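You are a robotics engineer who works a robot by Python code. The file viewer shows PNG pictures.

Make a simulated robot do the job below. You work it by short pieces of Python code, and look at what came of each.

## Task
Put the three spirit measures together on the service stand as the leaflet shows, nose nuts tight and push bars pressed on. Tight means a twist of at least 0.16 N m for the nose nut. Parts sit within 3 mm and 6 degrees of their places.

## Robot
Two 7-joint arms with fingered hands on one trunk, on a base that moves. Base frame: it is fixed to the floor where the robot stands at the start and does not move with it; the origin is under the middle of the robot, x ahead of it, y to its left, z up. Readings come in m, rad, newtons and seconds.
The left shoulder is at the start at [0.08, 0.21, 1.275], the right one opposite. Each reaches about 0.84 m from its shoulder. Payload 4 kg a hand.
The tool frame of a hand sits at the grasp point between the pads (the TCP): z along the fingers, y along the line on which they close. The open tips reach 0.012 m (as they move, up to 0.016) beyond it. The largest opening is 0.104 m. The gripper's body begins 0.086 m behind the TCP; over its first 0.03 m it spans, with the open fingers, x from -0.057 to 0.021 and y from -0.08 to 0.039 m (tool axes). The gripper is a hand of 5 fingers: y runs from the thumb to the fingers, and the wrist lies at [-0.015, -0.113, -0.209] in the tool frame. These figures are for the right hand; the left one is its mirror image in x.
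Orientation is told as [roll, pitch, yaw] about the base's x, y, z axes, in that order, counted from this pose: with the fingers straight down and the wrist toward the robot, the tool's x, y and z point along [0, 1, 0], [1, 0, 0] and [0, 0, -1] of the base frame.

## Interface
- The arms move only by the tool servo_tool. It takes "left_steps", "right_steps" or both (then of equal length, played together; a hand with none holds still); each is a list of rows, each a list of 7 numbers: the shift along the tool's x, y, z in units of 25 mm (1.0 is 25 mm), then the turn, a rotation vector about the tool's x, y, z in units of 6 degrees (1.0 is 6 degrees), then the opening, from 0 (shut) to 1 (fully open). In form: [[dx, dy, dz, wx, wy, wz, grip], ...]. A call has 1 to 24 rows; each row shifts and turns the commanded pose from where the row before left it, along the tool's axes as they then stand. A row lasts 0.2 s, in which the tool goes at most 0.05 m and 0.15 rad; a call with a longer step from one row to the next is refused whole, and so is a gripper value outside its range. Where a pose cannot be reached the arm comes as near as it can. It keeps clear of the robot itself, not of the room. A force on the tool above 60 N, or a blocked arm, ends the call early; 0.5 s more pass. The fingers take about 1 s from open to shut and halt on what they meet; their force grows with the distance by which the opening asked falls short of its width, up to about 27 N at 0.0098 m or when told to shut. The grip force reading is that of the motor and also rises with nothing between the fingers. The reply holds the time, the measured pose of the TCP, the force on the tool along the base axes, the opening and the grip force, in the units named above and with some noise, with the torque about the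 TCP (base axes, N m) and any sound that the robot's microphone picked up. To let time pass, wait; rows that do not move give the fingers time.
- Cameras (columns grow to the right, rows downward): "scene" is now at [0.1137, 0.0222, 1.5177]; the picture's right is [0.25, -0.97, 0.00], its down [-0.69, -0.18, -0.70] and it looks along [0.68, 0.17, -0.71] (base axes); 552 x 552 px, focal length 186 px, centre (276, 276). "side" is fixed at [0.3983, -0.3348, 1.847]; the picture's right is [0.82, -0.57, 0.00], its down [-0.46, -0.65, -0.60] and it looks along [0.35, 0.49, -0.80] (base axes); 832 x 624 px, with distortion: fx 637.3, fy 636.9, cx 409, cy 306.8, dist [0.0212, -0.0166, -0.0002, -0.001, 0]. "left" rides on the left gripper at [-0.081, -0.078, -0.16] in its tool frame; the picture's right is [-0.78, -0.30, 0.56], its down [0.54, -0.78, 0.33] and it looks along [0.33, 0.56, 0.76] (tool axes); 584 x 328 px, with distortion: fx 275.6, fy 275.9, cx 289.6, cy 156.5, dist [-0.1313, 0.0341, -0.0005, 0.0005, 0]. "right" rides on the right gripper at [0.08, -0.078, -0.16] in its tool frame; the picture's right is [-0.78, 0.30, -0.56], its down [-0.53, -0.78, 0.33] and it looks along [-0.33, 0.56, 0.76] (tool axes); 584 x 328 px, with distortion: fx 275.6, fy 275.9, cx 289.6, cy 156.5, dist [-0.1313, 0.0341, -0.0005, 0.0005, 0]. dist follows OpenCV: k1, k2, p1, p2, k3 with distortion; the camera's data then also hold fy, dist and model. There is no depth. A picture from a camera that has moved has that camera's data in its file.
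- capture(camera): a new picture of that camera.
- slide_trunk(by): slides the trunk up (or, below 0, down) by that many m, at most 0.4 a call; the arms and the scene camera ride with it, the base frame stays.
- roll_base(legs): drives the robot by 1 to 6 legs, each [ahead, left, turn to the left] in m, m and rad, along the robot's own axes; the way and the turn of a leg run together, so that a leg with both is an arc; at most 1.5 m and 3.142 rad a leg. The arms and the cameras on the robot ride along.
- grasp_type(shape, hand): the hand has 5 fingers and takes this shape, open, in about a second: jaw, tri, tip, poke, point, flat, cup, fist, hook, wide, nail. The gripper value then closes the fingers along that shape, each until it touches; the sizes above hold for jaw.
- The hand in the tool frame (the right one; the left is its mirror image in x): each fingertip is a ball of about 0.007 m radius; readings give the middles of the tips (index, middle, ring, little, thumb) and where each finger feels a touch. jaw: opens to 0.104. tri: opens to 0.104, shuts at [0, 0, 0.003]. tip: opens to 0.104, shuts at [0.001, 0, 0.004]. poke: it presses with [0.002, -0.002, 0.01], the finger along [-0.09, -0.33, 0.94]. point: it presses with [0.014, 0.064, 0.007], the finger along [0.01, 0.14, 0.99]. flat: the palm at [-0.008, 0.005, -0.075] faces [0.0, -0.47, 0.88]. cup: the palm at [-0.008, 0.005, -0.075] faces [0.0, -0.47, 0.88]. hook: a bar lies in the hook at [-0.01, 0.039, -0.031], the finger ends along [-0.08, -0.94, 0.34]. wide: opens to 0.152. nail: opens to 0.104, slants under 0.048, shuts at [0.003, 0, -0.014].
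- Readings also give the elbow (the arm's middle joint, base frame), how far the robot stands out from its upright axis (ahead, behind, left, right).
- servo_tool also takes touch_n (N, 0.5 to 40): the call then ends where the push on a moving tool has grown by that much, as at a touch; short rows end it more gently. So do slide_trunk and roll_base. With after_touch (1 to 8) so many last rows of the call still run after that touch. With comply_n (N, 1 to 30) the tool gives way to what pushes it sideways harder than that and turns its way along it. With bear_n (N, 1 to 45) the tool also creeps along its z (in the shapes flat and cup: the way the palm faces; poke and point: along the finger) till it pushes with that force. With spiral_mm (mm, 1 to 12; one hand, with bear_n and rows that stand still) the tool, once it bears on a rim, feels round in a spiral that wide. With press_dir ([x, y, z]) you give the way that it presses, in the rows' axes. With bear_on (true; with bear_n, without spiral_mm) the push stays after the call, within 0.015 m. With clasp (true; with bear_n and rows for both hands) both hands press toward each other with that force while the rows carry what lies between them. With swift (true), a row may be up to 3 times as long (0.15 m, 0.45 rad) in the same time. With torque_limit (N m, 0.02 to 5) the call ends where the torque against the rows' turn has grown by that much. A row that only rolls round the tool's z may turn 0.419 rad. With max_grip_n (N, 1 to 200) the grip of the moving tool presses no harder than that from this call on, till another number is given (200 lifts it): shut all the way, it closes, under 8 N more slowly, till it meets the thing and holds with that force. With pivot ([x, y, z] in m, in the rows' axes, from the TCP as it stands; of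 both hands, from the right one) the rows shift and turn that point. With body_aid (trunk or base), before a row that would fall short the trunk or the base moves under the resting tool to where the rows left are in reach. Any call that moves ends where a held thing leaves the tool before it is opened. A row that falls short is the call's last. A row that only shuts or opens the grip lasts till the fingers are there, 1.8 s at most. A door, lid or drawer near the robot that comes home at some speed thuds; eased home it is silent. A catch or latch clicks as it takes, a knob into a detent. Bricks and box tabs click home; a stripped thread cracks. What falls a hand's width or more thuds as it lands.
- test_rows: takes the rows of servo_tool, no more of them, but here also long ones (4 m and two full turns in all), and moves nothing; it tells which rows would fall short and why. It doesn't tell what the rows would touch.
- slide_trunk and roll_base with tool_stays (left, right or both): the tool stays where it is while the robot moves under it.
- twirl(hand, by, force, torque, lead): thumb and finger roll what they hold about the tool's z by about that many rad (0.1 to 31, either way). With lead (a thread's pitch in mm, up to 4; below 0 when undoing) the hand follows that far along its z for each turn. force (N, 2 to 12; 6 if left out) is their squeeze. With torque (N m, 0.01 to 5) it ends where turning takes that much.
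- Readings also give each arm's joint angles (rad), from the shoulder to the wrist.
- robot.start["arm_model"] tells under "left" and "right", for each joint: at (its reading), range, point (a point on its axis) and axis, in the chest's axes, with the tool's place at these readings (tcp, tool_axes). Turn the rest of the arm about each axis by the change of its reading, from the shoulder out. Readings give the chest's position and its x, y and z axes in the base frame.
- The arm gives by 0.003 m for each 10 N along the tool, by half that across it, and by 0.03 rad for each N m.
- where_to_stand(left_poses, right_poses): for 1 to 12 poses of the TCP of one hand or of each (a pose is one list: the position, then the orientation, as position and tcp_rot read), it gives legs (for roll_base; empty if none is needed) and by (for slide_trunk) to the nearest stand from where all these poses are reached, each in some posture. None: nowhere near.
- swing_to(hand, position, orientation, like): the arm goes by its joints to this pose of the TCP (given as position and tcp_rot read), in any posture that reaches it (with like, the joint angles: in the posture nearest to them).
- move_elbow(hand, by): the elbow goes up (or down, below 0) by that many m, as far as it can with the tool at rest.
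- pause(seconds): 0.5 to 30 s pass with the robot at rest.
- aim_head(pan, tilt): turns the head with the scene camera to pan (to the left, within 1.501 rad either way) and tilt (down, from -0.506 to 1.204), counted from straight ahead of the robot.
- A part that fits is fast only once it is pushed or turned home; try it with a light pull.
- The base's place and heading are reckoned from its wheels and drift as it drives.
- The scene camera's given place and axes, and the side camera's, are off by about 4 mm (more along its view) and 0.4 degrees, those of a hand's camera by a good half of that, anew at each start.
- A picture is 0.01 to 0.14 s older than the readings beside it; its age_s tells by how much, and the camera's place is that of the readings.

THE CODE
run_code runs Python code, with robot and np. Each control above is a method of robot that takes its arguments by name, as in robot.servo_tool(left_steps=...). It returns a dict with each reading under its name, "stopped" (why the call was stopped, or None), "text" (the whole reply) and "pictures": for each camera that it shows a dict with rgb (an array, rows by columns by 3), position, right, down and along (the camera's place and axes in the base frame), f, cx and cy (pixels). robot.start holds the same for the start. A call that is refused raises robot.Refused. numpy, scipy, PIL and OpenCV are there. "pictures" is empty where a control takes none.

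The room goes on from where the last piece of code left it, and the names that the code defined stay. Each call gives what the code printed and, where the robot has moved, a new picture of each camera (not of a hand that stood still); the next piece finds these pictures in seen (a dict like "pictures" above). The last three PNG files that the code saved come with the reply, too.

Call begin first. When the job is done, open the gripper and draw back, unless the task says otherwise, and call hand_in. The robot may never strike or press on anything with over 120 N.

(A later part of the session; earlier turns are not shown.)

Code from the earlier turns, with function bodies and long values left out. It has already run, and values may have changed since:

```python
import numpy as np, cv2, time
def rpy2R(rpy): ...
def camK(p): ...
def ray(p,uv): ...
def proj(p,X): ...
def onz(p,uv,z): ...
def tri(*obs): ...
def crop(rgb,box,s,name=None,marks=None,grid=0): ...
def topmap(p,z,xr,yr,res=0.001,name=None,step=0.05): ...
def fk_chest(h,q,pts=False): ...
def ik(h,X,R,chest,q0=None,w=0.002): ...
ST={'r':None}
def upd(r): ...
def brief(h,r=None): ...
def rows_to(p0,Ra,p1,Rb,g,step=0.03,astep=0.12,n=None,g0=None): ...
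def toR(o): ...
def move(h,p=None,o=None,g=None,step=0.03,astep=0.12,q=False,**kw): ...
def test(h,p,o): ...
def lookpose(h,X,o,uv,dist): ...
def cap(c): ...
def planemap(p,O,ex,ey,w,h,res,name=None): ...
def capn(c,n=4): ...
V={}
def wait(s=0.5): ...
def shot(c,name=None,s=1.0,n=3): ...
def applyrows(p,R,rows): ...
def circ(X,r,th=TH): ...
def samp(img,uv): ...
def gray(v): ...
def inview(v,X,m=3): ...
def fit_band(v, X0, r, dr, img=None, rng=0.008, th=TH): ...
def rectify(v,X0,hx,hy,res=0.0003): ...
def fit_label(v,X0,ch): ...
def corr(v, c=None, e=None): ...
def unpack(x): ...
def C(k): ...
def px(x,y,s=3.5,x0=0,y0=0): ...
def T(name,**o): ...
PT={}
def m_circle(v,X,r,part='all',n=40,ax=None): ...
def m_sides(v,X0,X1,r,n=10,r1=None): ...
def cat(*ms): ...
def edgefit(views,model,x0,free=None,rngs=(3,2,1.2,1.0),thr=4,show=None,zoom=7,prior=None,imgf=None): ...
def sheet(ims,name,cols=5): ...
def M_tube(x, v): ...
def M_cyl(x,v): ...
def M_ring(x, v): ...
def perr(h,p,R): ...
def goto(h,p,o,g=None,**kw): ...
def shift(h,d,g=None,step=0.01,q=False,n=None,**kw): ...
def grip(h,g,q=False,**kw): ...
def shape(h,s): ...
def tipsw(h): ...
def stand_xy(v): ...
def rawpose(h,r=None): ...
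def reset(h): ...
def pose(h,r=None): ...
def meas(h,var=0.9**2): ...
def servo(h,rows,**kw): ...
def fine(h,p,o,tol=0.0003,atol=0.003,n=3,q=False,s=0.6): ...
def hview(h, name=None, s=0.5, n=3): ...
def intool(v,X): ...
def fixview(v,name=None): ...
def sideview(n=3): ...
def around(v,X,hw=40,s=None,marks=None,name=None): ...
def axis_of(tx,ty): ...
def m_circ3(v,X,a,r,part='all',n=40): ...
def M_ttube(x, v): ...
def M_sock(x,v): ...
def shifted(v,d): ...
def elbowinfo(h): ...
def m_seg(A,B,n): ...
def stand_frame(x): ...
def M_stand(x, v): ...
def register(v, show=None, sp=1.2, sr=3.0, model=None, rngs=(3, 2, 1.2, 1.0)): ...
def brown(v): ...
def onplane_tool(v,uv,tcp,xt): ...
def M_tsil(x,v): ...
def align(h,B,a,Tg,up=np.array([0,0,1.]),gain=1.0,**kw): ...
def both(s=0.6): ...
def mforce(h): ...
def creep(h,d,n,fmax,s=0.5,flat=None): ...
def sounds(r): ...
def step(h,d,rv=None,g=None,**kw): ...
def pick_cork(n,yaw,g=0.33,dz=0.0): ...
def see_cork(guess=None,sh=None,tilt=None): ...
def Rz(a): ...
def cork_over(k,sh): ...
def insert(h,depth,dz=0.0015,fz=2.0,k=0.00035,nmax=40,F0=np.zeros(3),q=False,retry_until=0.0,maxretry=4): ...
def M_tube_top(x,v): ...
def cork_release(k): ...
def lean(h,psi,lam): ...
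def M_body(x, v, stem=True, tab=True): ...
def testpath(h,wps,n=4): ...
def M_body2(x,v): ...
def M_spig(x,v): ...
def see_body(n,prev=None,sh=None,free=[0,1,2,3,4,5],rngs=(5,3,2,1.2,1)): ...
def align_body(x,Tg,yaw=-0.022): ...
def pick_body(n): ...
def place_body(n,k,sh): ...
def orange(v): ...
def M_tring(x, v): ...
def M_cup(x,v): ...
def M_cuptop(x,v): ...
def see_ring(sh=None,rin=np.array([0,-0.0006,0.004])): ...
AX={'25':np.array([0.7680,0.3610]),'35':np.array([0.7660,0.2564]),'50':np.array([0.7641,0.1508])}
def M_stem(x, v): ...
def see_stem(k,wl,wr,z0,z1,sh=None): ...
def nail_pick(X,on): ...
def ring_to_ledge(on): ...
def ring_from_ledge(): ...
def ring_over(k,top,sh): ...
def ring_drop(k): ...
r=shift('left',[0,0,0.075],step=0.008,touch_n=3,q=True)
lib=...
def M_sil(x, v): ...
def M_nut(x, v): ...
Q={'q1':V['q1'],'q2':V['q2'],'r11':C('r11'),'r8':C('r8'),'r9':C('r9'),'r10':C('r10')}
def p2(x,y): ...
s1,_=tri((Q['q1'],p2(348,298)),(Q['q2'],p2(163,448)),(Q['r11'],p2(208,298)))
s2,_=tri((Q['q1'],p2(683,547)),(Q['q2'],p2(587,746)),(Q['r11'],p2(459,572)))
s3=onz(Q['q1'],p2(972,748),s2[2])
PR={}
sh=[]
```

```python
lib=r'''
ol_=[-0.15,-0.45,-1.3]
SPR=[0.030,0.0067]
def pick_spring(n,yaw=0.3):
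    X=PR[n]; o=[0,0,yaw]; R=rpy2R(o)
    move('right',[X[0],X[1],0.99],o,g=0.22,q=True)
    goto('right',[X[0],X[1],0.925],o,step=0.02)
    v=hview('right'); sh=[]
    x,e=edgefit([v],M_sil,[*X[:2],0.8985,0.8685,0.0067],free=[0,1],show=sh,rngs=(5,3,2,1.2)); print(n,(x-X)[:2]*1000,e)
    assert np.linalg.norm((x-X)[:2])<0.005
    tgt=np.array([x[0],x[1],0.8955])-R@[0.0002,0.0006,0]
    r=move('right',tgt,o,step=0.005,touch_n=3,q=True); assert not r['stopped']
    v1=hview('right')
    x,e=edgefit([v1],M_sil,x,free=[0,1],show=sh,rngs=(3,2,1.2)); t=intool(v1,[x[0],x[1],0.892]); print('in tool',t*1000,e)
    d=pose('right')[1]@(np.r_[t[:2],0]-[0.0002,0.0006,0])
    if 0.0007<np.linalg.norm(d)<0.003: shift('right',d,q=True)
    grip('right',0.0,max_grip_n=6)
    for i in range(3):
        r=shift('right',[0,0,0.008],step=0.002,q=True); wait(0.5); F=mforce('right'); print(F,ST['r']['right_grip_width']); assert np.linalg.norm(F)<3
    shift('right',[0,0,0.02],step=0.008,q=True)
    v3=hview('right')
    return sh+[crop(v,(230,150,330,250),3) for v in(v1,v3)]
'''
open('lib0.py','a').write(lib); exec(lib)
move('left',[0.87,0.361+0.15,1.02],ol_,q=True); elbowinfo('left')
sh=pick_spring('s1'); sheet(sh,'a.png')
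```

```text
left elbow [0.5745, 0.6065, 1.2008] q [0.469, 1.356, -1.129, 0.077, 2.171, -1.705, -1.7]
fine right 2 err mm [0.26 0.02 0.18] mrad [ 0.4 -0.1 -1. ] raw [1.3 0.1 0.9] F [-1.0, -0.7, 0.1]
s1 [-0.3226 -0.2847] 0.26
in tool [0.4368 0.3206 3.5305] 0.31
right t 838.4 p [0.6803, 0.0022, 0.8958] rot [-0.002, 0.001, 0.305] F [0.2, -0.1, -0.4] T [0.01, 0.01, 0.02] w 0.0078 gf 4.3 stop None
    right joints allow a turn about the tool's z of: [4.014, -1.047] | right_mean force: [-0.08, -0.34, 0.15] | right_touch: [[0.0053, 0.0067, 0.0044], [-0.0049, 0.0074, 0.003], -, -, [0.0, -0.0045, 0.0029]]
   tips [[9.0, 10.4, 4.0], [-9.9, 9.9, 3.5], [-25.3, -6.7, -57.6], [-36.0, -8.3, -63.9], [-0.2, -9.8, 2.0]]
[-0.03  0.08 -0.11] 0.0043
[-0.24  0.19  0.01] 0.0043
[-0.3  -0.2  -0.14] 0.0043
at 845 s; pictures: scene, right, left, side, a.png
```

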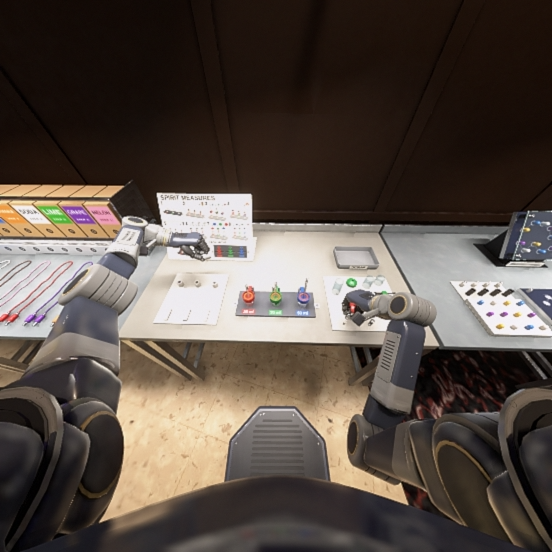

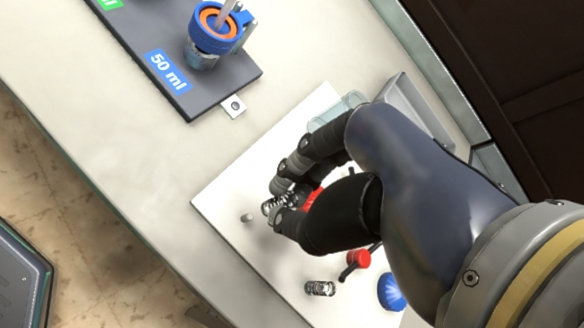

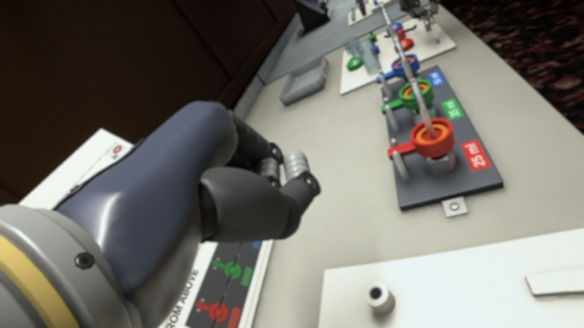

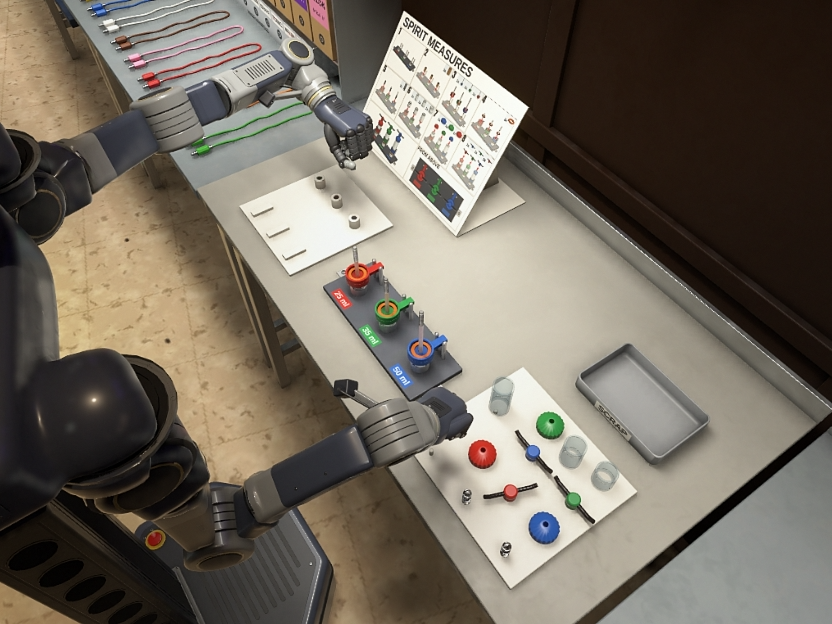

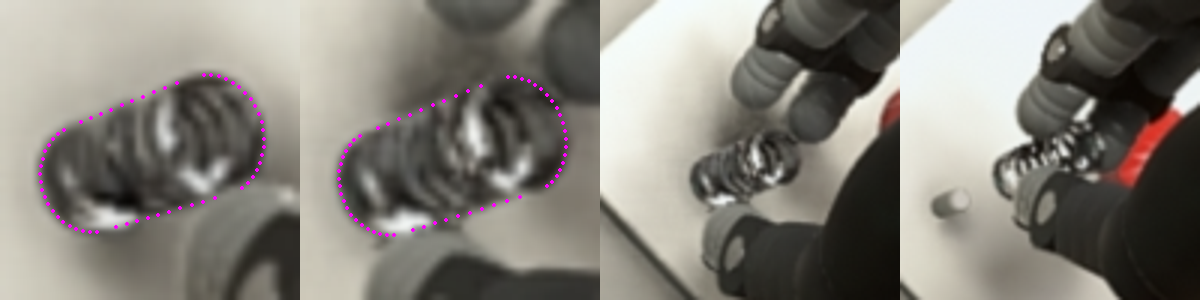

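```python
move('left',[0.865,0.49,1.02],ol_,q=True)
os_=[0,0,0.4]
TOP={'25':0.9945,'35':1.0108,'50':1.0335}
testpath('right',[([0.72,0.03,1.085],os_),([0.768,0.361,1.085],os_),([0.768,0.361,0.945],os_)],n=6)
move('right',[0.72,0.03,1.085],os_,q=True,step=0.02); elbowinfo('right')
move('right',[*AX['25'],1.085],os_,q=True,step=0.02); elbowinfo('right')
goto('right',[*AX['25'],TOP['25']+0.027+0.009],os_,step=0.015)
wl,wr=both(); print(wl['reg'],wr['reg'])
c=np.r_[AX['25'],TOP['25']]
sheet([around(wl,c+[0,0,0.01],40,s=8,marks=proj(wl,[c])),around(wr,c+[0,0,0.01],40,s=8,marks=proj(wr,[c]))],'a.png')
```

```text
every row is in reach
right elbow [0.4863, -0.0074, 1.0256] q [0.279, 0.649, -0.066, 1.967, 0.436, -2.016, -0.297]
right elbow [0.5399, 0.1268, 1.0864] q [-0.431, 0.944, -0.349, 1.41, 0.08, -1.693, 0.375]
fine right 1 err mm [0.   0.06 0.  ] mrad [ 1.4  1.3 -0.6] raw [0.  0.2 0. ] F [-0.4, -0.2, -0.3]
(array([ 0.3,  1.3,  0.8, -4.2,  0.1,  0.9]), 0.32) (array([-1. , -0.7, -0.5, -2.3, -4.6,  1.5]), 0.24)
at 856 s; pictures: scene, right, left, side, a.png
```

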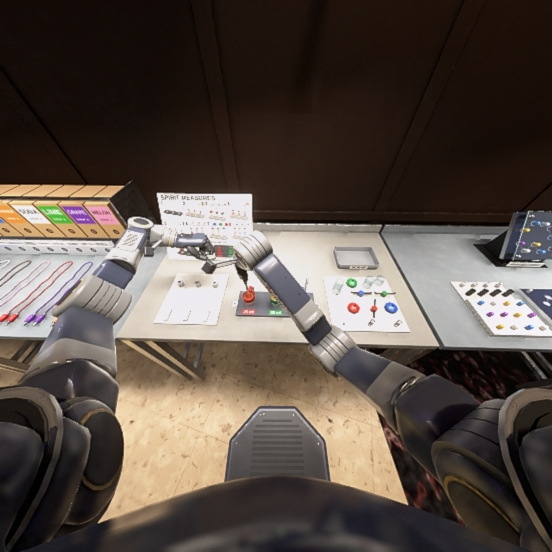

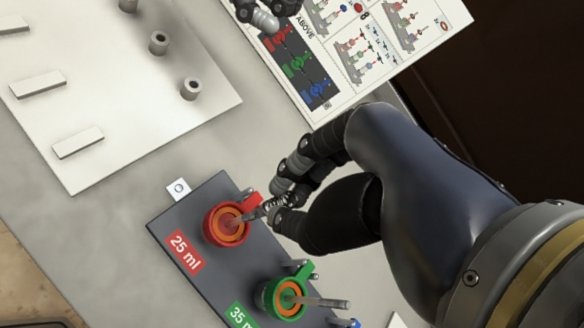

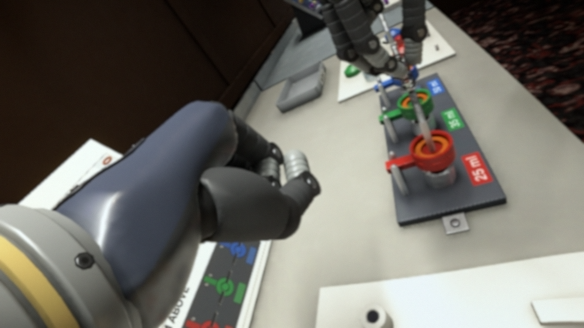

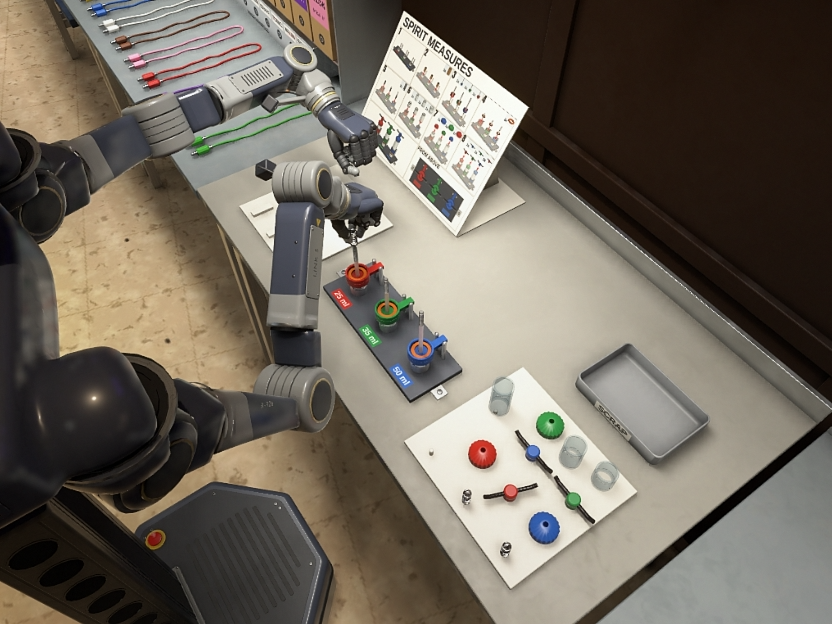

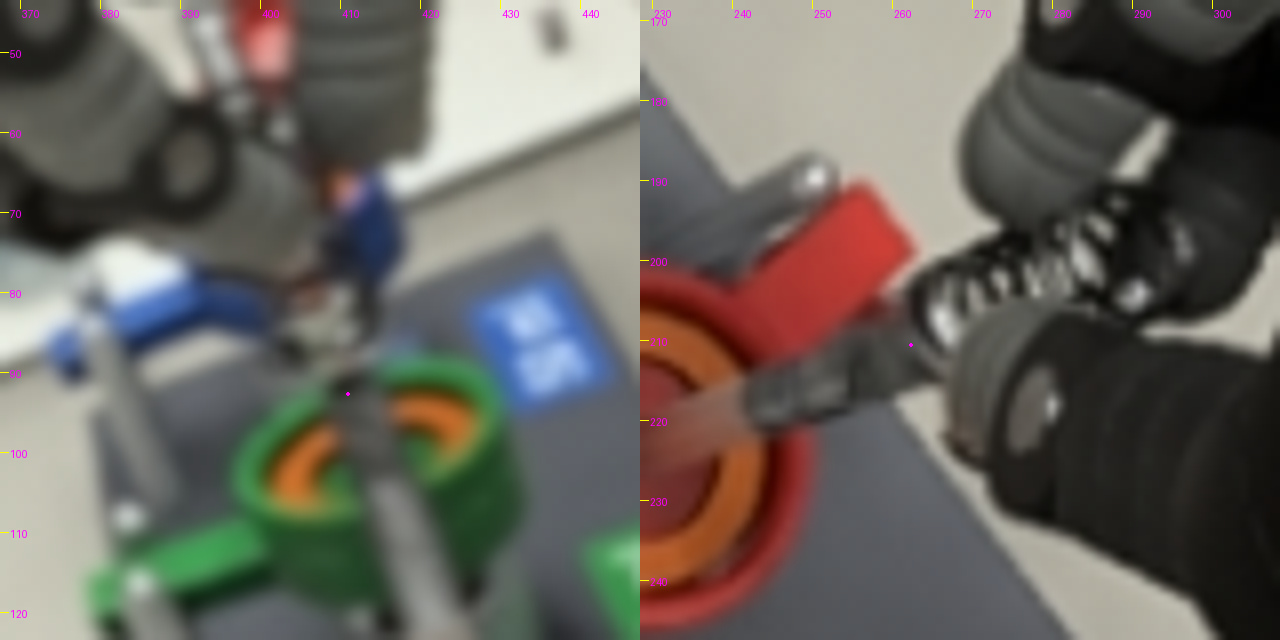

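```python
lib=r'''
def inhand_spring(sh):
    wl,wr=both(); p,R=wr['tcp']; b=p+R@[0.0002,0.0006,0.027]; a=-R[:,2]
    def pr(x):
        a=axis_of(x[3]*10,x[4]*10); g=intool(wr,x[:3]+a*0.0235); return (g-[0.0002,0.0006,0.0035])*1000/np.array([0.7,0.7,1.0])
    def M(x,v):
        b=np.array(x[:3]);a=axis_of(x[3]*10,x[4]*10)
        return cat(m_sides(v,b,b+a*0.016,x[6],n=10),m_circ3(v,b,a,x[6],'front'))
    x,e=edgefit([wl,wr],M,[*b,a[0]/10,a[1]/10,0.03,0.0066],free=[0,1,2,3,4],show=sh,rngs=(3,2,1.5,1.2),prior=pr)
    B=intool(wr,x[:3]); A=R.T@axis_of(x[3]*10,x[4]*10); print('spring foot in tool',B*1000,'axis',A,e)
    return B,A
def M_stemtop(x,v): # top xyz, base xy
    t=np.array(x[:3]); b=np.array([x[3],x[4],0.9255]); a=(t-b)/np.linalg.norm(t-b)
    return cat(m_sides(v,b+a*x[5],t,0.0036,n=24),m_circ3(v,t,a,0.0036,'back',n=20))
def see_top(k,vs,sh=None,z0=0.0):
    pr=lambda x:np.array([(x[2]-TOP[k])*1000/0.7,(x[3]-AX[k][0])*1000/1.0,(x[4]-AX[k][1])*1000/1.0])
    x,e=edgefit(vs,M_stemtop,[*AX[k],TOP[k],*AX[k],z0],free=[0,1,2,3,4],show=sh,rngs=(3,2,1.2,1),prior=pr); print('stem top',x[:3],'base',x[3:5],e); return x[:3]
'''
open('lib0.py','a').write(lib); exec(lib)
shift('right',[0,0,0.02],q=True)
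move('right',[0.825,0.34,1.05],os_,q=True)
sh=[];B,A=inhand_spring(sh); wl,wr=both(); T=see_top('25',[wl,wr],sh)
sheet(sh,'a.png')
```

```text
spring foot in tool [ 0.6342  1.6257 26.1146] axis [ 0.0132 -0.007  -0.9999] 0.52
stem top [0.768  0.3605 0.9959] base [0.7675 0.3603] 0.46
at 859 s; pictures: scene, right, side, a.png
```

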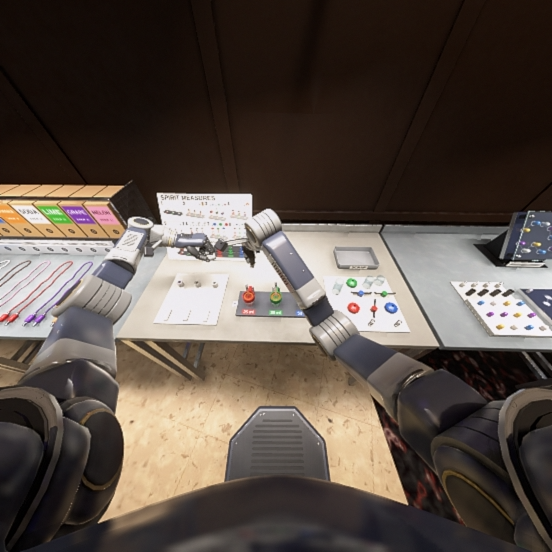

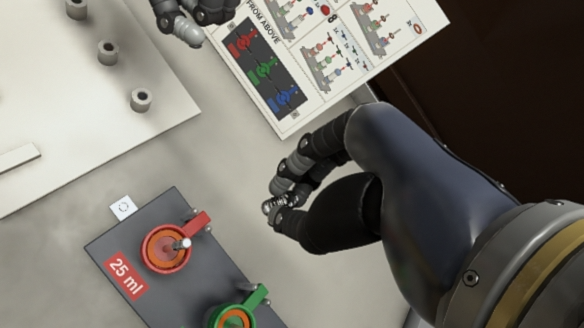

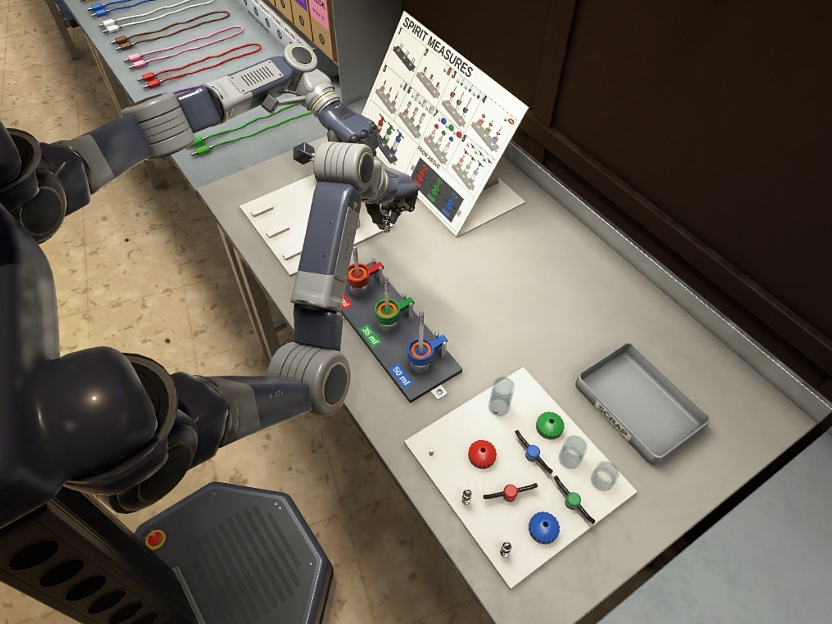

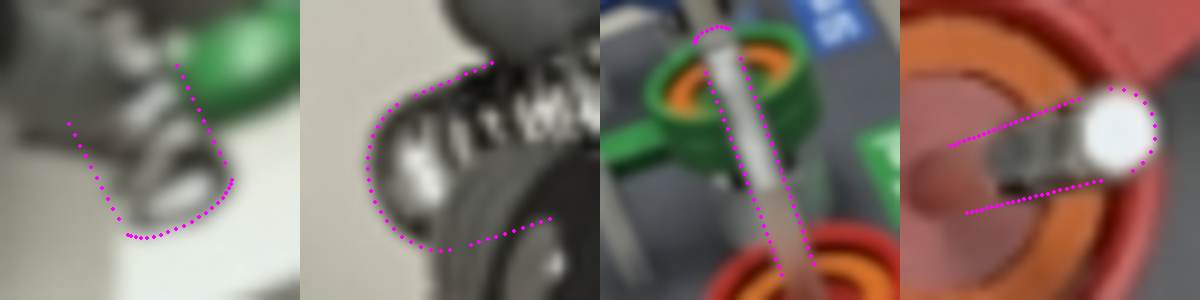

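```python
lib=r'''
def foot_over(B,T,gap,o,n=3,h='right'):
    R=toR(o); tg=T+[0,0,gap]-R@B
    move(h,tg+[0,0,0.012],R,q=True,step=0.015); move(h,tg+[0,0,0.002],R,q=True,step=0.005)
    for i in range(n):
        w=register(hview(h,s=0.7)); p,Rr=w['tcp']; d=T+[0,0,gap]-(p+Rr@B); print('  off',(d*1000).round(1),w['reg'])
        if i and np.linalg.norm(d[:2])<0.0004: break
        shift(h,d*(1 if i==0 else 0.8),q=True)
    return w
'''
open('lib0.py','a').write(lib); exec(lib)
move('right',[*T[:2],1.05],os_,q=True)
w=foot_over(B,T,0.004,os_)
sh=[around(w,T,30,marks=proj(w,[T]))]
res=insert('right',0.014,dz=0.0015,fz=1.2,retry_until=0.012); print(res)
wl,wr=both(); sheet(sh+[around(wr,T,30),around(wl,T,30)],'a.png')
```

```text
off [ 0.4 -0.1 -1.7] (array([-0.7,  0.1, -0.4, -0.6, -3.1,  1. ]), 0.21)
  off [-0.5 -0.7  0.2] (array([-0.2,  0.5, -0.7, -0.8, -3. ,  1.1]), 0.24)
  off [ 0.2  0.2 -0.3] (array([-0.4,  0.1, -0.6, -1.2, -1.6,  0.9]), 0.22)
0 done 0.0 z 1.0277 F [-0.4 -0.6  0.2]
1 done 1.5 z 1.0259 F [0.1 0.2 0.4]
2 done 3.0 z 1.0228 F [-0.2  0.2  0.1]
3 done 4.5 z 1.0228 F [ 0.2 -0.5 -0.1]
4 done 6.0 z 1.0198 F [-0.   0.4  0.6]
5 done 7.5 z 1.0188 F [0.4 0.2 0.1]
6 done 9.0 z 1.0176 F [ 0.1 -0.2 -0.2]
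7 done 10.5 z 1.0161 F [ 0.2  0.5 -0.2]
8 done 12.0 z 1.0140 F [0.1 0.2 0.3]
9 done 13.5 z 1.0120 F [0.3 0.2 0.2]
10 done 14.0 z 1.0121 F [-0.4  0.   0.3]
('depth', 0.014)
at 876 s; pictures: scene, right, side, a.png
```

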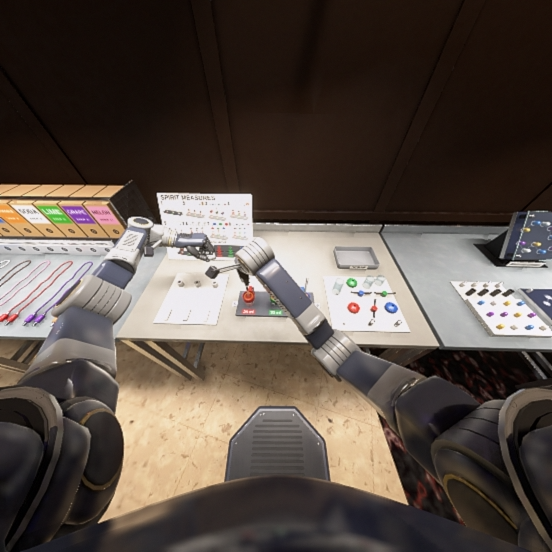

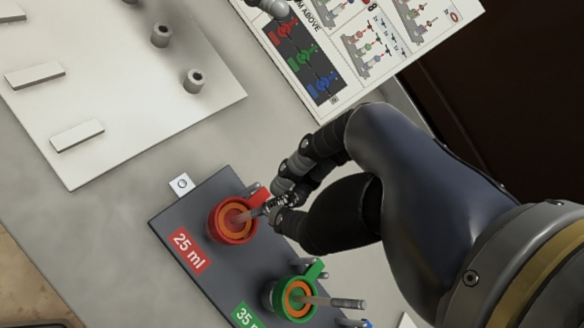

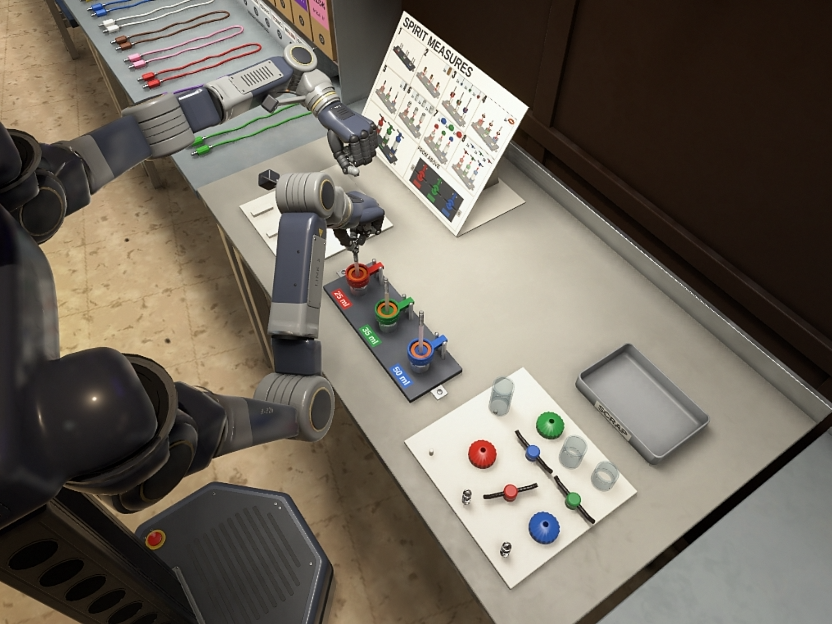

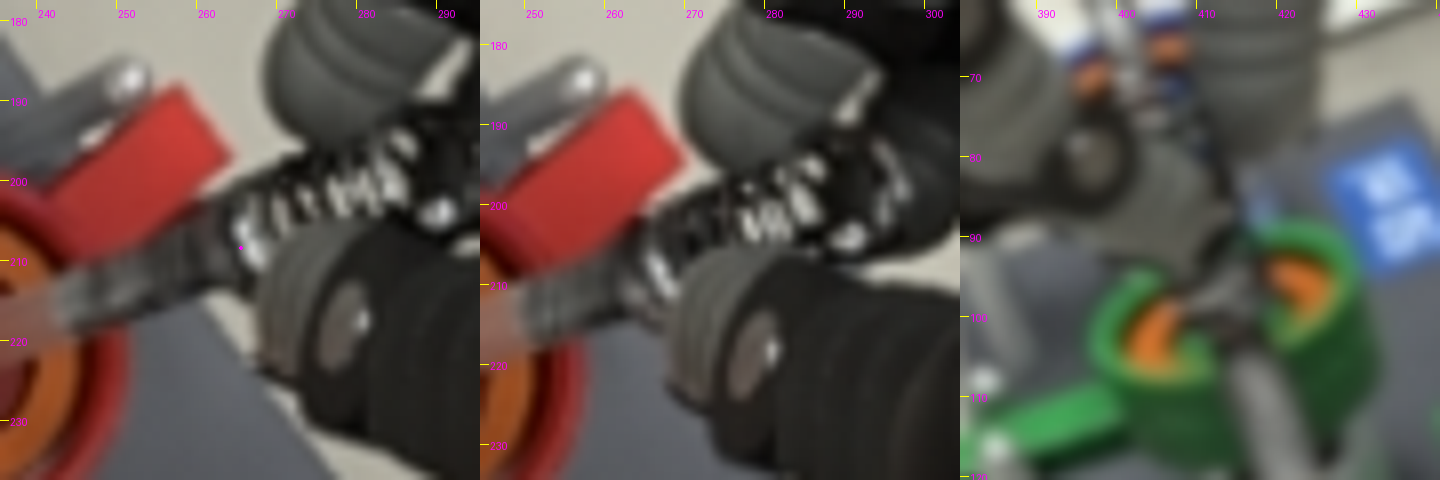

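```python
res=insert('right',0.062,dz=0.004,fz=1.5,q=True); print(res,rawpose('right')[0],mforce('right'))
res=insert('right',0.010,dz=0.0012,fz=1.0); print(res)
grip('right',0.2,q=True)
r=shift('right',[0,0,0.085],step=0.008,touch_n=3,q=True); print(r['stopped'])
wl,wr=both(); c=np.r_[AX['25'],0.932]
sheet([around(wr,c,35),around(wl,c,35),around(sideview(),c,20)],'a.png')
```

```text
('depth', 0.062) [0.767  0.3594 0.9516] [ 0.22 -0.1  -0.45]
0 done 0.0 z 0.9516 F [ 0.2  0.2 -0.1]
1 done 1.2 z 0.9513 F [-0.3 -0.1 -0.4]
2 done 2.4 z 0.9487 F [ 0.2  0.  -0.2]
3 done 3.6 z 0.9474 F [-0.3  0.  -0.6]
4 done 4.8 z 0.9457 F [-0.2 -0.  -0.2]
5 done 6.0 z 0.9451 F [-0.2 -0.2 -0.3]
6 done 7.2 z 0.9451 F [-0.2  0.1  2.6]
('force', 0.007199999999999999)
None
at 906 s; pictures: scene, right, side, a.png
```

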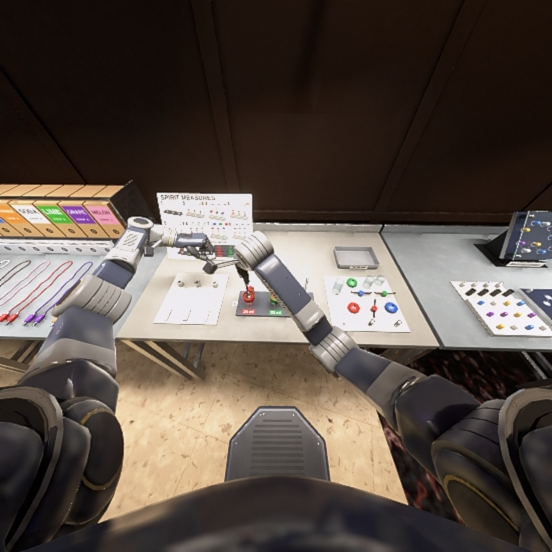

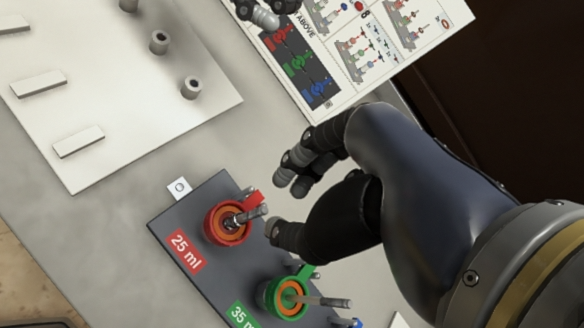

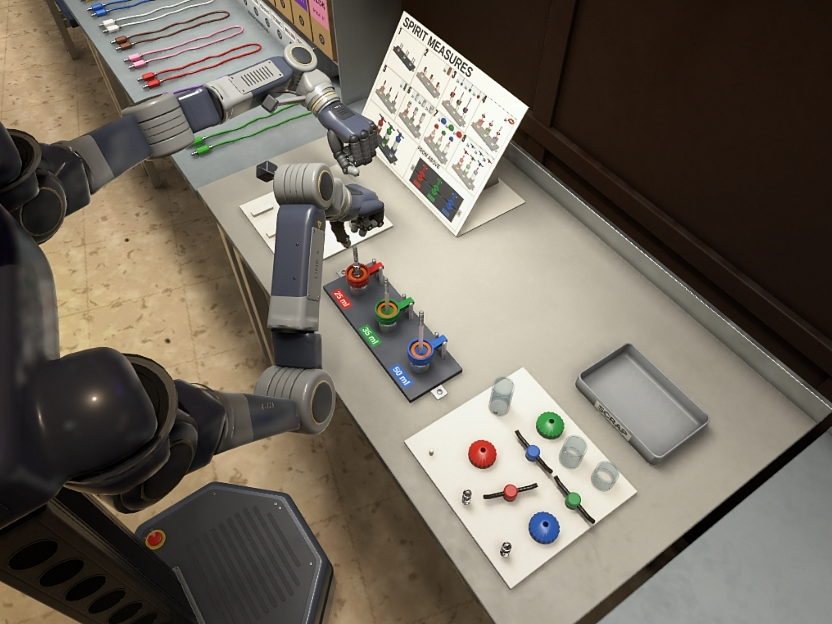

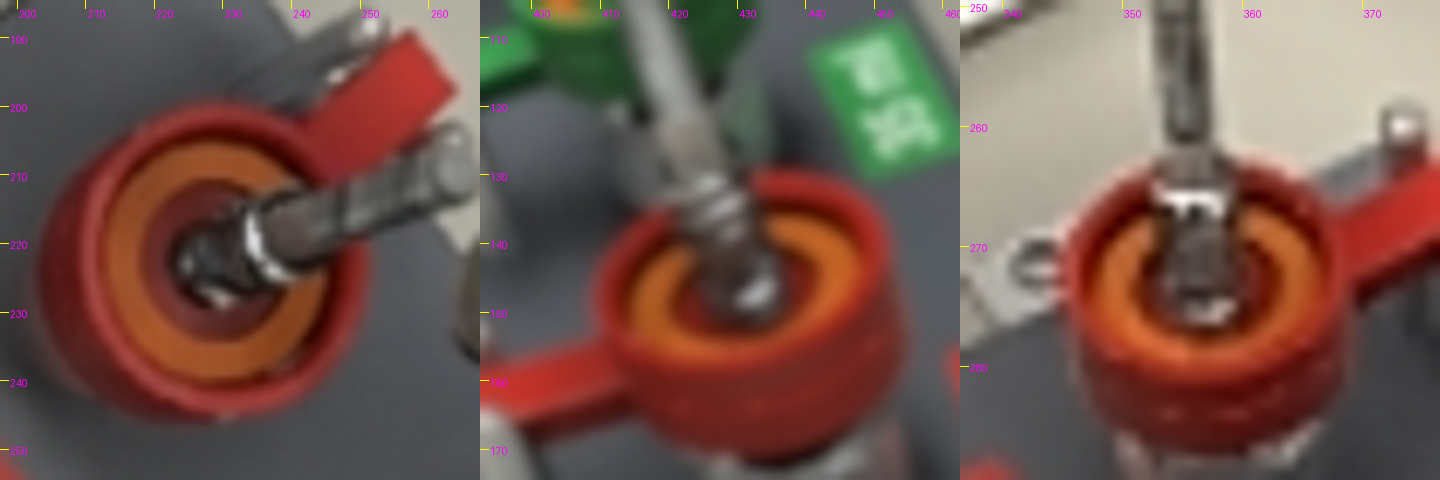

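```python
lib=r'''
def spring_to(k,sh):
    move('right',[0.72,pose('right')[0][1]+0.02,1.085],os_,q=True,step=0.02)
    move('right',[0.825,AX[k][1]-0.02,1.085],os_,q=True,step=0.02)
    move('right',[0.825,AX[k][1]-0.02,TOP[k]+0.05],os_,q=True)
    B,A=inhand_spring(sh); wl,wr=both(); T=see_top(k,[wl,wr],sh)
    assert np.linalg.norm(B-[0.0003,0.001,0.0265])<0.003 and np.linalg.norm(T[:2]-AX[k])<0.004
    move('right',[*T[:2],TOP[k]+0.05],os_,q=True)
    w=foot_over(B,T,0.004,os_)
    res=insert('right',0.014,dz=0.0015,fz=1.2,retry_until=0.012); print(res)
    wl,wr=both(); sh+=[around(wr,T,30,s=5),around(wl,T,30,s=5)]
    return res
'''
open('lib0.py','a').write(lib); exec(lib)
move('right',[0.76,0.34,1.075],os_,q=True)
move('right',[0.72,0.0,1.075],os_,q=True)
move('left',[0.865,0.39,1.03],ol_,q=True)
sh=pick_spring('s2',yaw=0.8)
res=spring_to('35',sh); sheet(sh,'a.png')
```

```text
fine right 1 err mm [-0.09  0.14 -0.09] mrad [-0.8 -0.4  0.9] raw [-0.3  0.5 -0.3] F [0.0, 0.6, -1.1]
s2 [-0.0098  0.3052] 0.41
in tool [0.492  1.6397 3.6223] 0.39
right t 919.4 p [0.6796, -0.0916, 0.8949] rot [-0.002, 0.007, 0.807] F [-1.0, -0.4, 0.7] T [-0.04, 0.0, 0.02] w 0.0055 gf 5.9 stop None
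    right joints allow a turn about the tool's z of: [4.712, -2.443] | right_mean force: [-0.14, -0.16, 0.23] | right_touch: [[0.0052, 0.007, 0.0038], [-0.0048, 0.0056, 0.0048], -, -, [0.0009, -0.0044, 0.0034]]
   tips [[8.3, 9.8, 3.5], [-10.2, 9.2, 3.7], [-25.1, -7.4, -60.4], [-35.8, -8.3, -65.0], [0.3, -10.1, 3.3]]
[-0.03  0.03 -0.39] 0.0038
[ 0.39  0.27 -0.27] 0.0038
[-0.14 -0.09  0.13] 0.0036
spring foot in tool [ 0.872  -0.5082 25.0442] axis [ 0.0666  0.0085 -0.9977] 0.57
stem top [0.7663 0.2572 1.0109] base [0.7658 0.2566] 0.42
  off [ 0.2 -0.7 -1.8] (array([-0.2,  0.6, -0.2, -1.8, -1.4,  1.6]), 0.24)
  off [-0.2  0.6 -0.6] (array([-0.2, -0. ,  0.4, -1.8, -0.6,  1.3]), 0.26)
  off [-0.2  0.5 -0.7] (array([-0.2, -0.3,  0.7, -2.5, -0.6,  1.3]), 0.26)
0 done 0.0 z 1.0398 F [-0.4 -0.1 -0.2]
1 done 1.5 z 1.0370 F [-0.   0.4 -0.2]
2 done 3.0 z 1.0373 F [0.3 0.1 0.2]
3 done 4.5 z 1.0351 F [-0.3  0.1  0. ]
4 done 6.0 z 1.0331 F [ 0.  -0.4  0.2]
5 done 7.5 z 1.0315 F [ 0.2 -0.4 -0.1]
6 done 9.0 z 1.0304 F [ 0.1 -0.2  0.1]
7 done 10.5 z 1.0277 F [ 0.   0.3 -0. ]
8 done 12.0 z 1.0282 F [-0.1 -0.5  0. ]
9 done 13.5 z 1.0261 F [-0.2 -0.1  0.4]
10 done 14.0 z 1.0261 F [-0.1 -0.1 -0.4]
('depth', 0.014)
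at 953 s; pictures: scene, right, left, side, a.png
```

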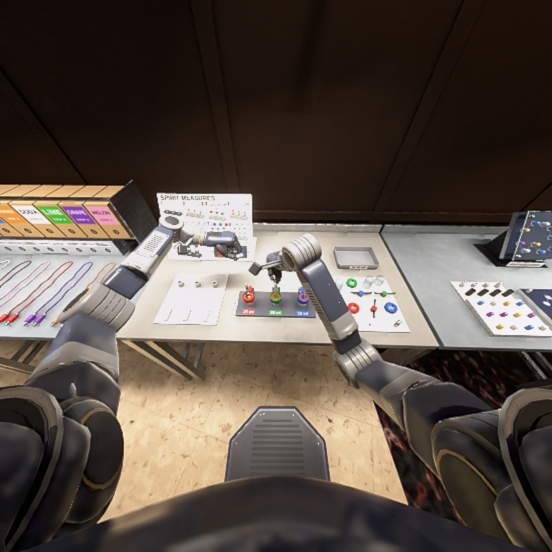

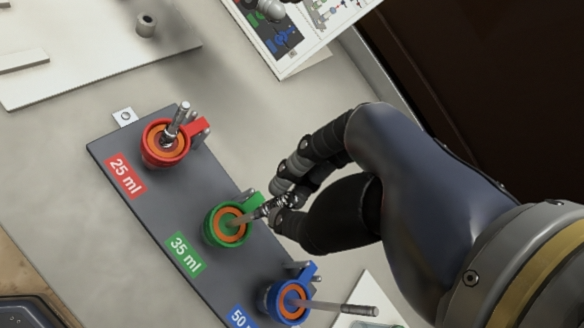

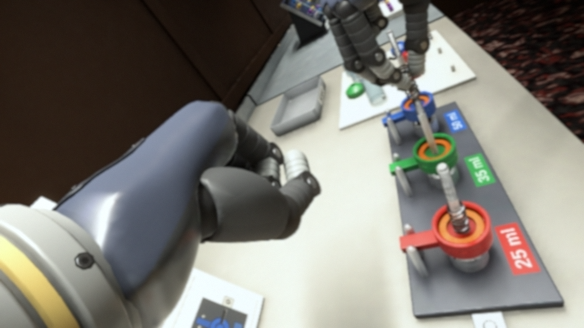

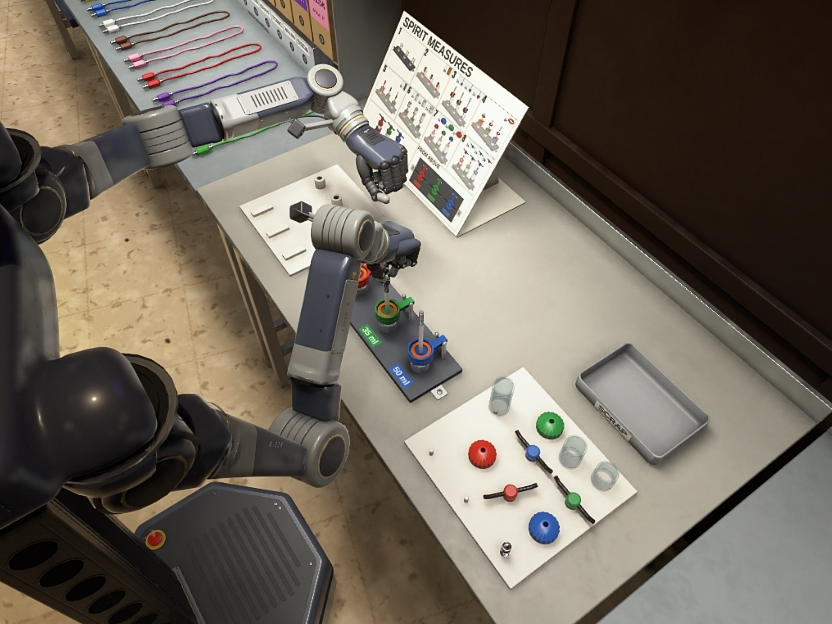

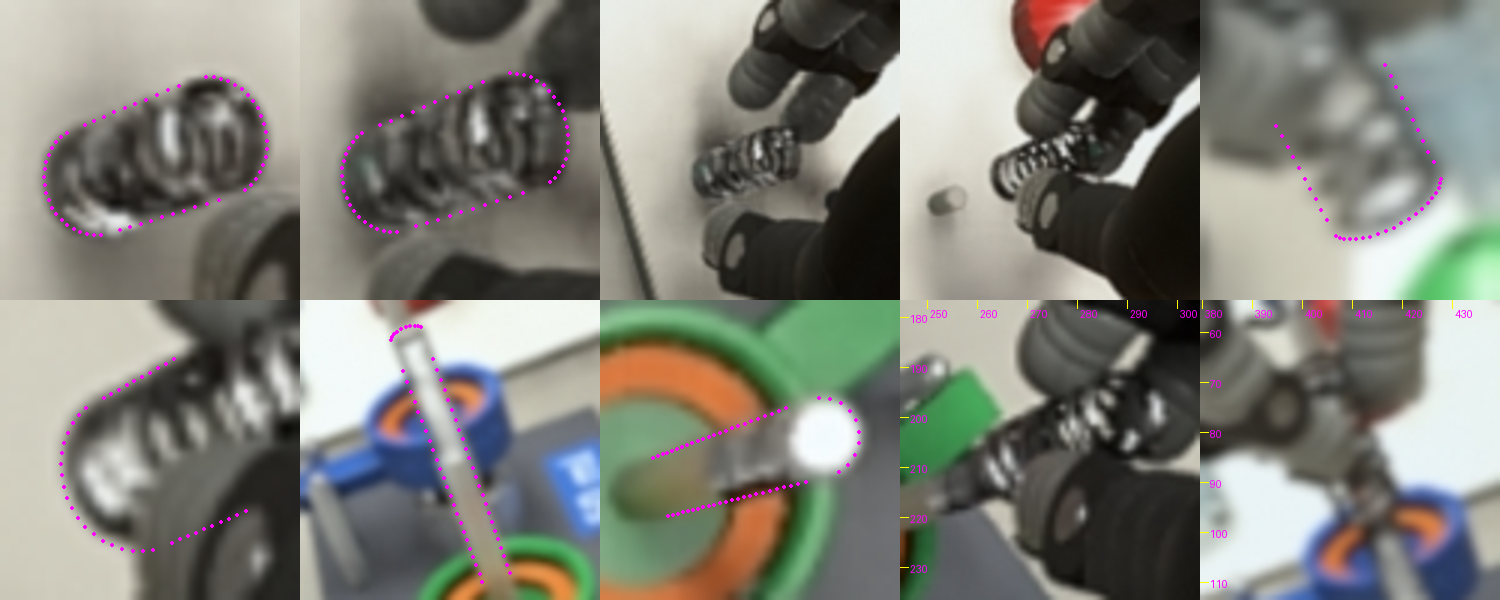

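```python
res=insert('right',0.070,dz=0.004,fz=1.3,q=True); print(res,rawpose('right')[0],mforce('right'))
if res[0]=='depth':
    res=insert('right',0.013,dz=0.0012,fz=1.0); print(res)
brief('right')
step('right',[0,0,0.001]); r=grip('right',0.2,q=True); print(sounds(r))
r=shift('right',[0,0,0.10],step=0.008,touch_n=3,q=True); print(r['stopped'])
wl,wr=both(); c=np.r_[AX['35'],0.932]
sheet([around(wr,c,35),around(wl,c,35),around(sideview(),c,20)],'a.png')
```

```text
('depth', 0.07) [0.7662 0.2568 0.9549] [ 0.25 -0.04 -0.09]
0 done 0.0 z 0.9550 F [0.1 0.  0.2]
1 done 1.2 z 0.9548 F [0.3 0.4 0.2]
2 done 2.4 z 0.9530 F [ 0.5  0.2 -0.1]
3 done 3.6 z 0.9515 F [-0.1 -0.3 -0. ]
4 done 4.8 z 0.9522 F [ 0.2  0.4 -0.1]
5 done 6.0 z 0.9504 F [ 0.  -0.1 -0.1]
6 done 7.2 z 0.9484 F [ 0.2 -0.1  0.1]
7 done 8.4 z 0.9467 F [-0.2  0.2 -0.4]
8 done 9.6 z 0.9456 F [-0.3  0.3  0.1]
9 done 10.8 z 0.9445 F [ 0.   0.2 -0. ]
10 done 12.0 z 0.9436 F [-0.2  0.1  0.8]
11 done 13.0 z 0.9435 F [-0.4  0.   3.2]
('force', 0.013)
right t 984.1 p [0.7668, 0.2553, 0.9435] rot [-0.001, -0.004, 0.401] F [-1.0, -0.8, 2.8] T [0.02, 0.01, 0.03] w 0.0029 gf 6.2 stop None
    right_mean force: [-0.41, 0.04, 3.23] | right_touch: [[0.0066, 0.0063, 0.0034], [-0.0049, 0.0055, 0.0036], -, -, [0.0005, -0.0046, 0.0029]]
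[]
None
at 991 s; pictures: scene, right, side, a.png
```

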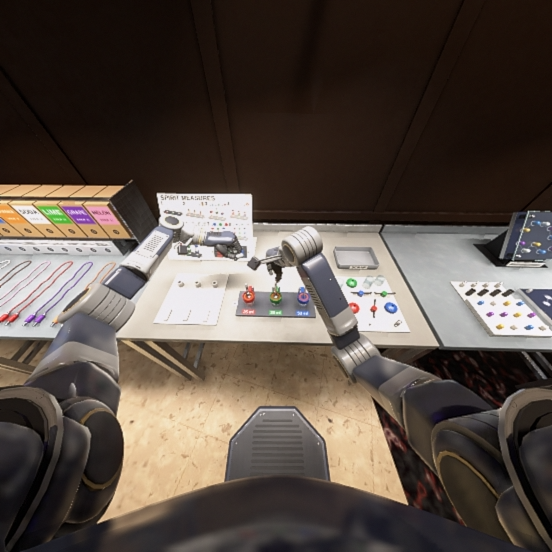

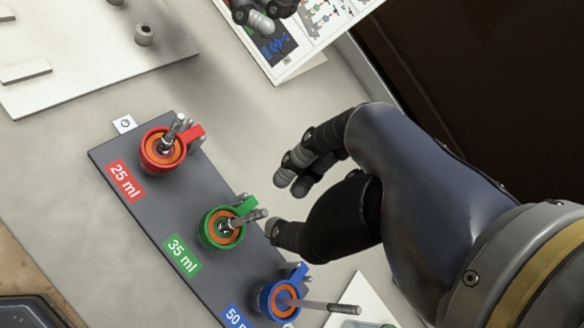

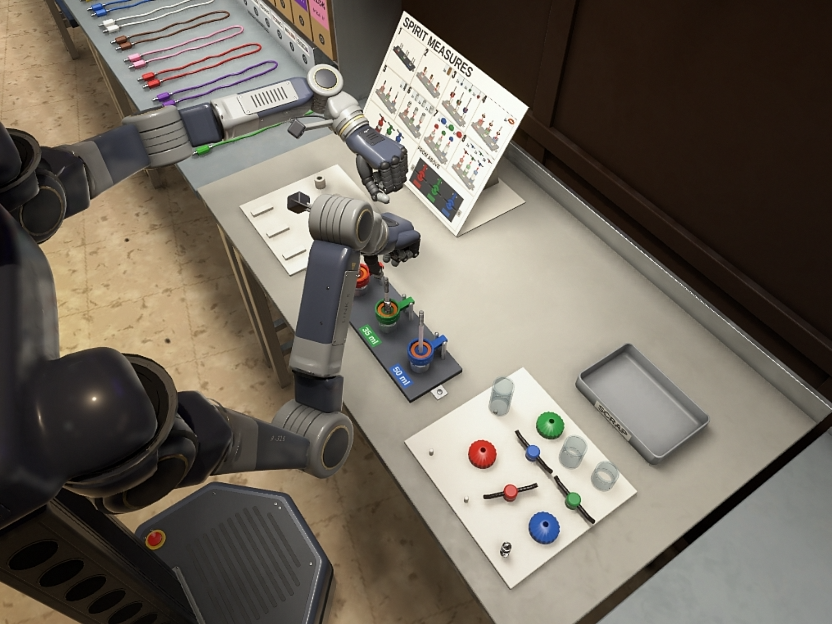

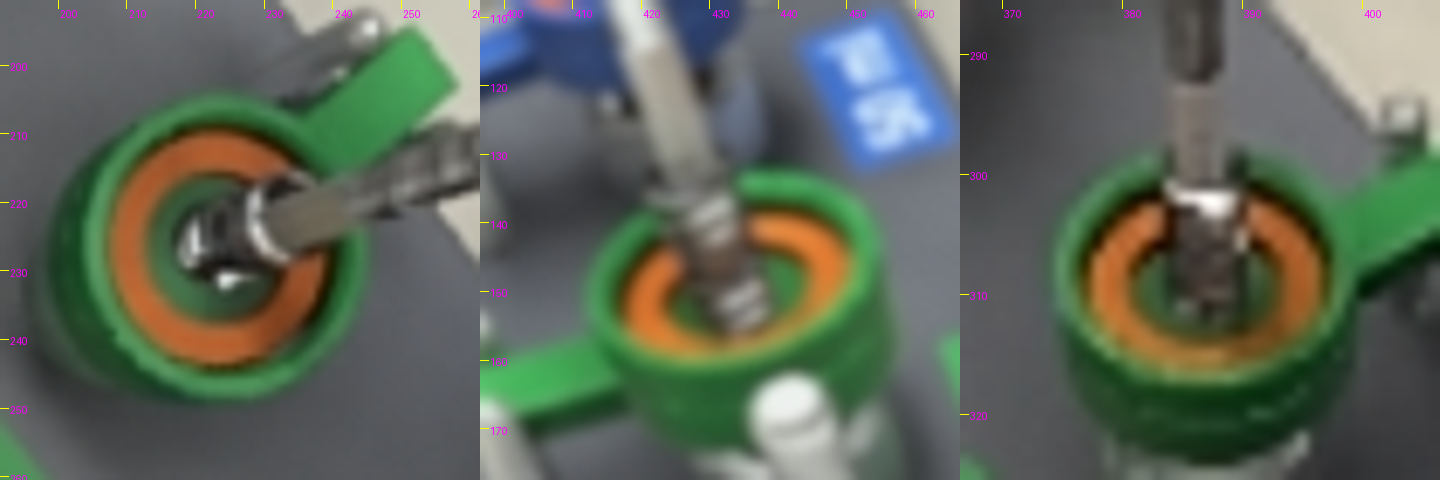

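```python
move('right',[0.76,0.25,1.075],os_,q=True)
move('right',[0.72,-0.05,1.075],os_,q=True)
move('left',[0.865,0.285,1.05],ol_,q=True); elbowinfo('left')
sh=pick_spring('s3',yaw=0.7)
res=spring_to('50',sh); sheet(sh,'a.png')
```

```text
left elbow [0.5745, 0.5879, 1.1718] q [0.412, 1.241, -1.201, 0.792, 2.131, -1.18, -1.19]
fine right 1 err mm [ 0.06 -0.2  -0.15] mrad [0.  0.4 0. ] raw [ 0.2 -0.7 -0.5] F [-0.6, -0.3, 0.2]
s3 [-0.0678  1.5694] 0.38
in tool [0.3187 0.2062 3.7904] 0.32
right t 1004.5 p [0.6765, -0.1871, 0.897] rot [-0.005, 0.006, 0.699] F [0.2, -1.2, -0.2] T [-0.03, -0.01, -0.01] w 0.0044 gf 5.8 stop None
    right joints allow a turn about the tool's z of: [4.538, -2.094] | right_mean force: [-0.17, 0.22, -0.09] | right_touch: [[0.0054, 0.0055, 0.003], [-0.0036, 0.0071, 0.0038], -, -, [-0.0004, -0.0044, 0.0026]]
   tips [[9.6, 9.7, 3.8], [-8.1, 10.0, 4.4], [-24.2, -7.4, -59.7], [-36.0, -8.5, -65.7], [-0.9, -9.8, 2.9]]
[ 0.26  0.43 -0.01] 0.0044
[ 0.19 -0.11 -0.24] 0.0038
[ 0.06  0.24 -0.08] 0.0024
spring foot in tool [ 1.2579  1.4276 26.2566] axis [-0.0709  0.0621 -0.9955] 0.51
stem top [0.7652 0.1512 1.0344] base [0.7641 0.1495] 0.47
  off [ 0.1  2.1 -1.8] (array([-0.1, -2.1, -0.2, -0.6, -0.2,  4.1]), 0.27)
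  off [ 0.  -0.3  0.6] (array([-0.2, -1.3, -0.9, -0.6, -0.4,  3.5]), 0.29)
0 done 0.0 z 1.0655 F [-0.4  0.  -0. ]
1 done 1.5 z 1.0639 F [ 0.1  0.6 -0.2]
2 done 3.0 z 1.0622 F [ 0.2 -0.2  0.6]
3 done 4.5 z 1.0601 F [ 0.2 -0.3  0. ]
4 done 6.0 z 1.0587 F [ 0.1 -0.1  0.1]
5 done 7.5 z 1.0568 F [-0.2 -0.1 -0.3]
6 done 9.0 z 1.0548 F [ 0.2  0.  -0.3]
7 done 10.5 z 1.0546 F [-0.5  0.  -0.3]
8 done 12.0 z 1.0533 F [-0.4 -0.2 -0.1]
9 done 13.5 z 1.0510 F [-0.4  0.1  0.3]
10 done 14.0 z 1.0510 F [-0.4 -0.4 -0.2]
('depth', 0.014)
at 1034 s; pictures: scene, right, left, side, a.png
```

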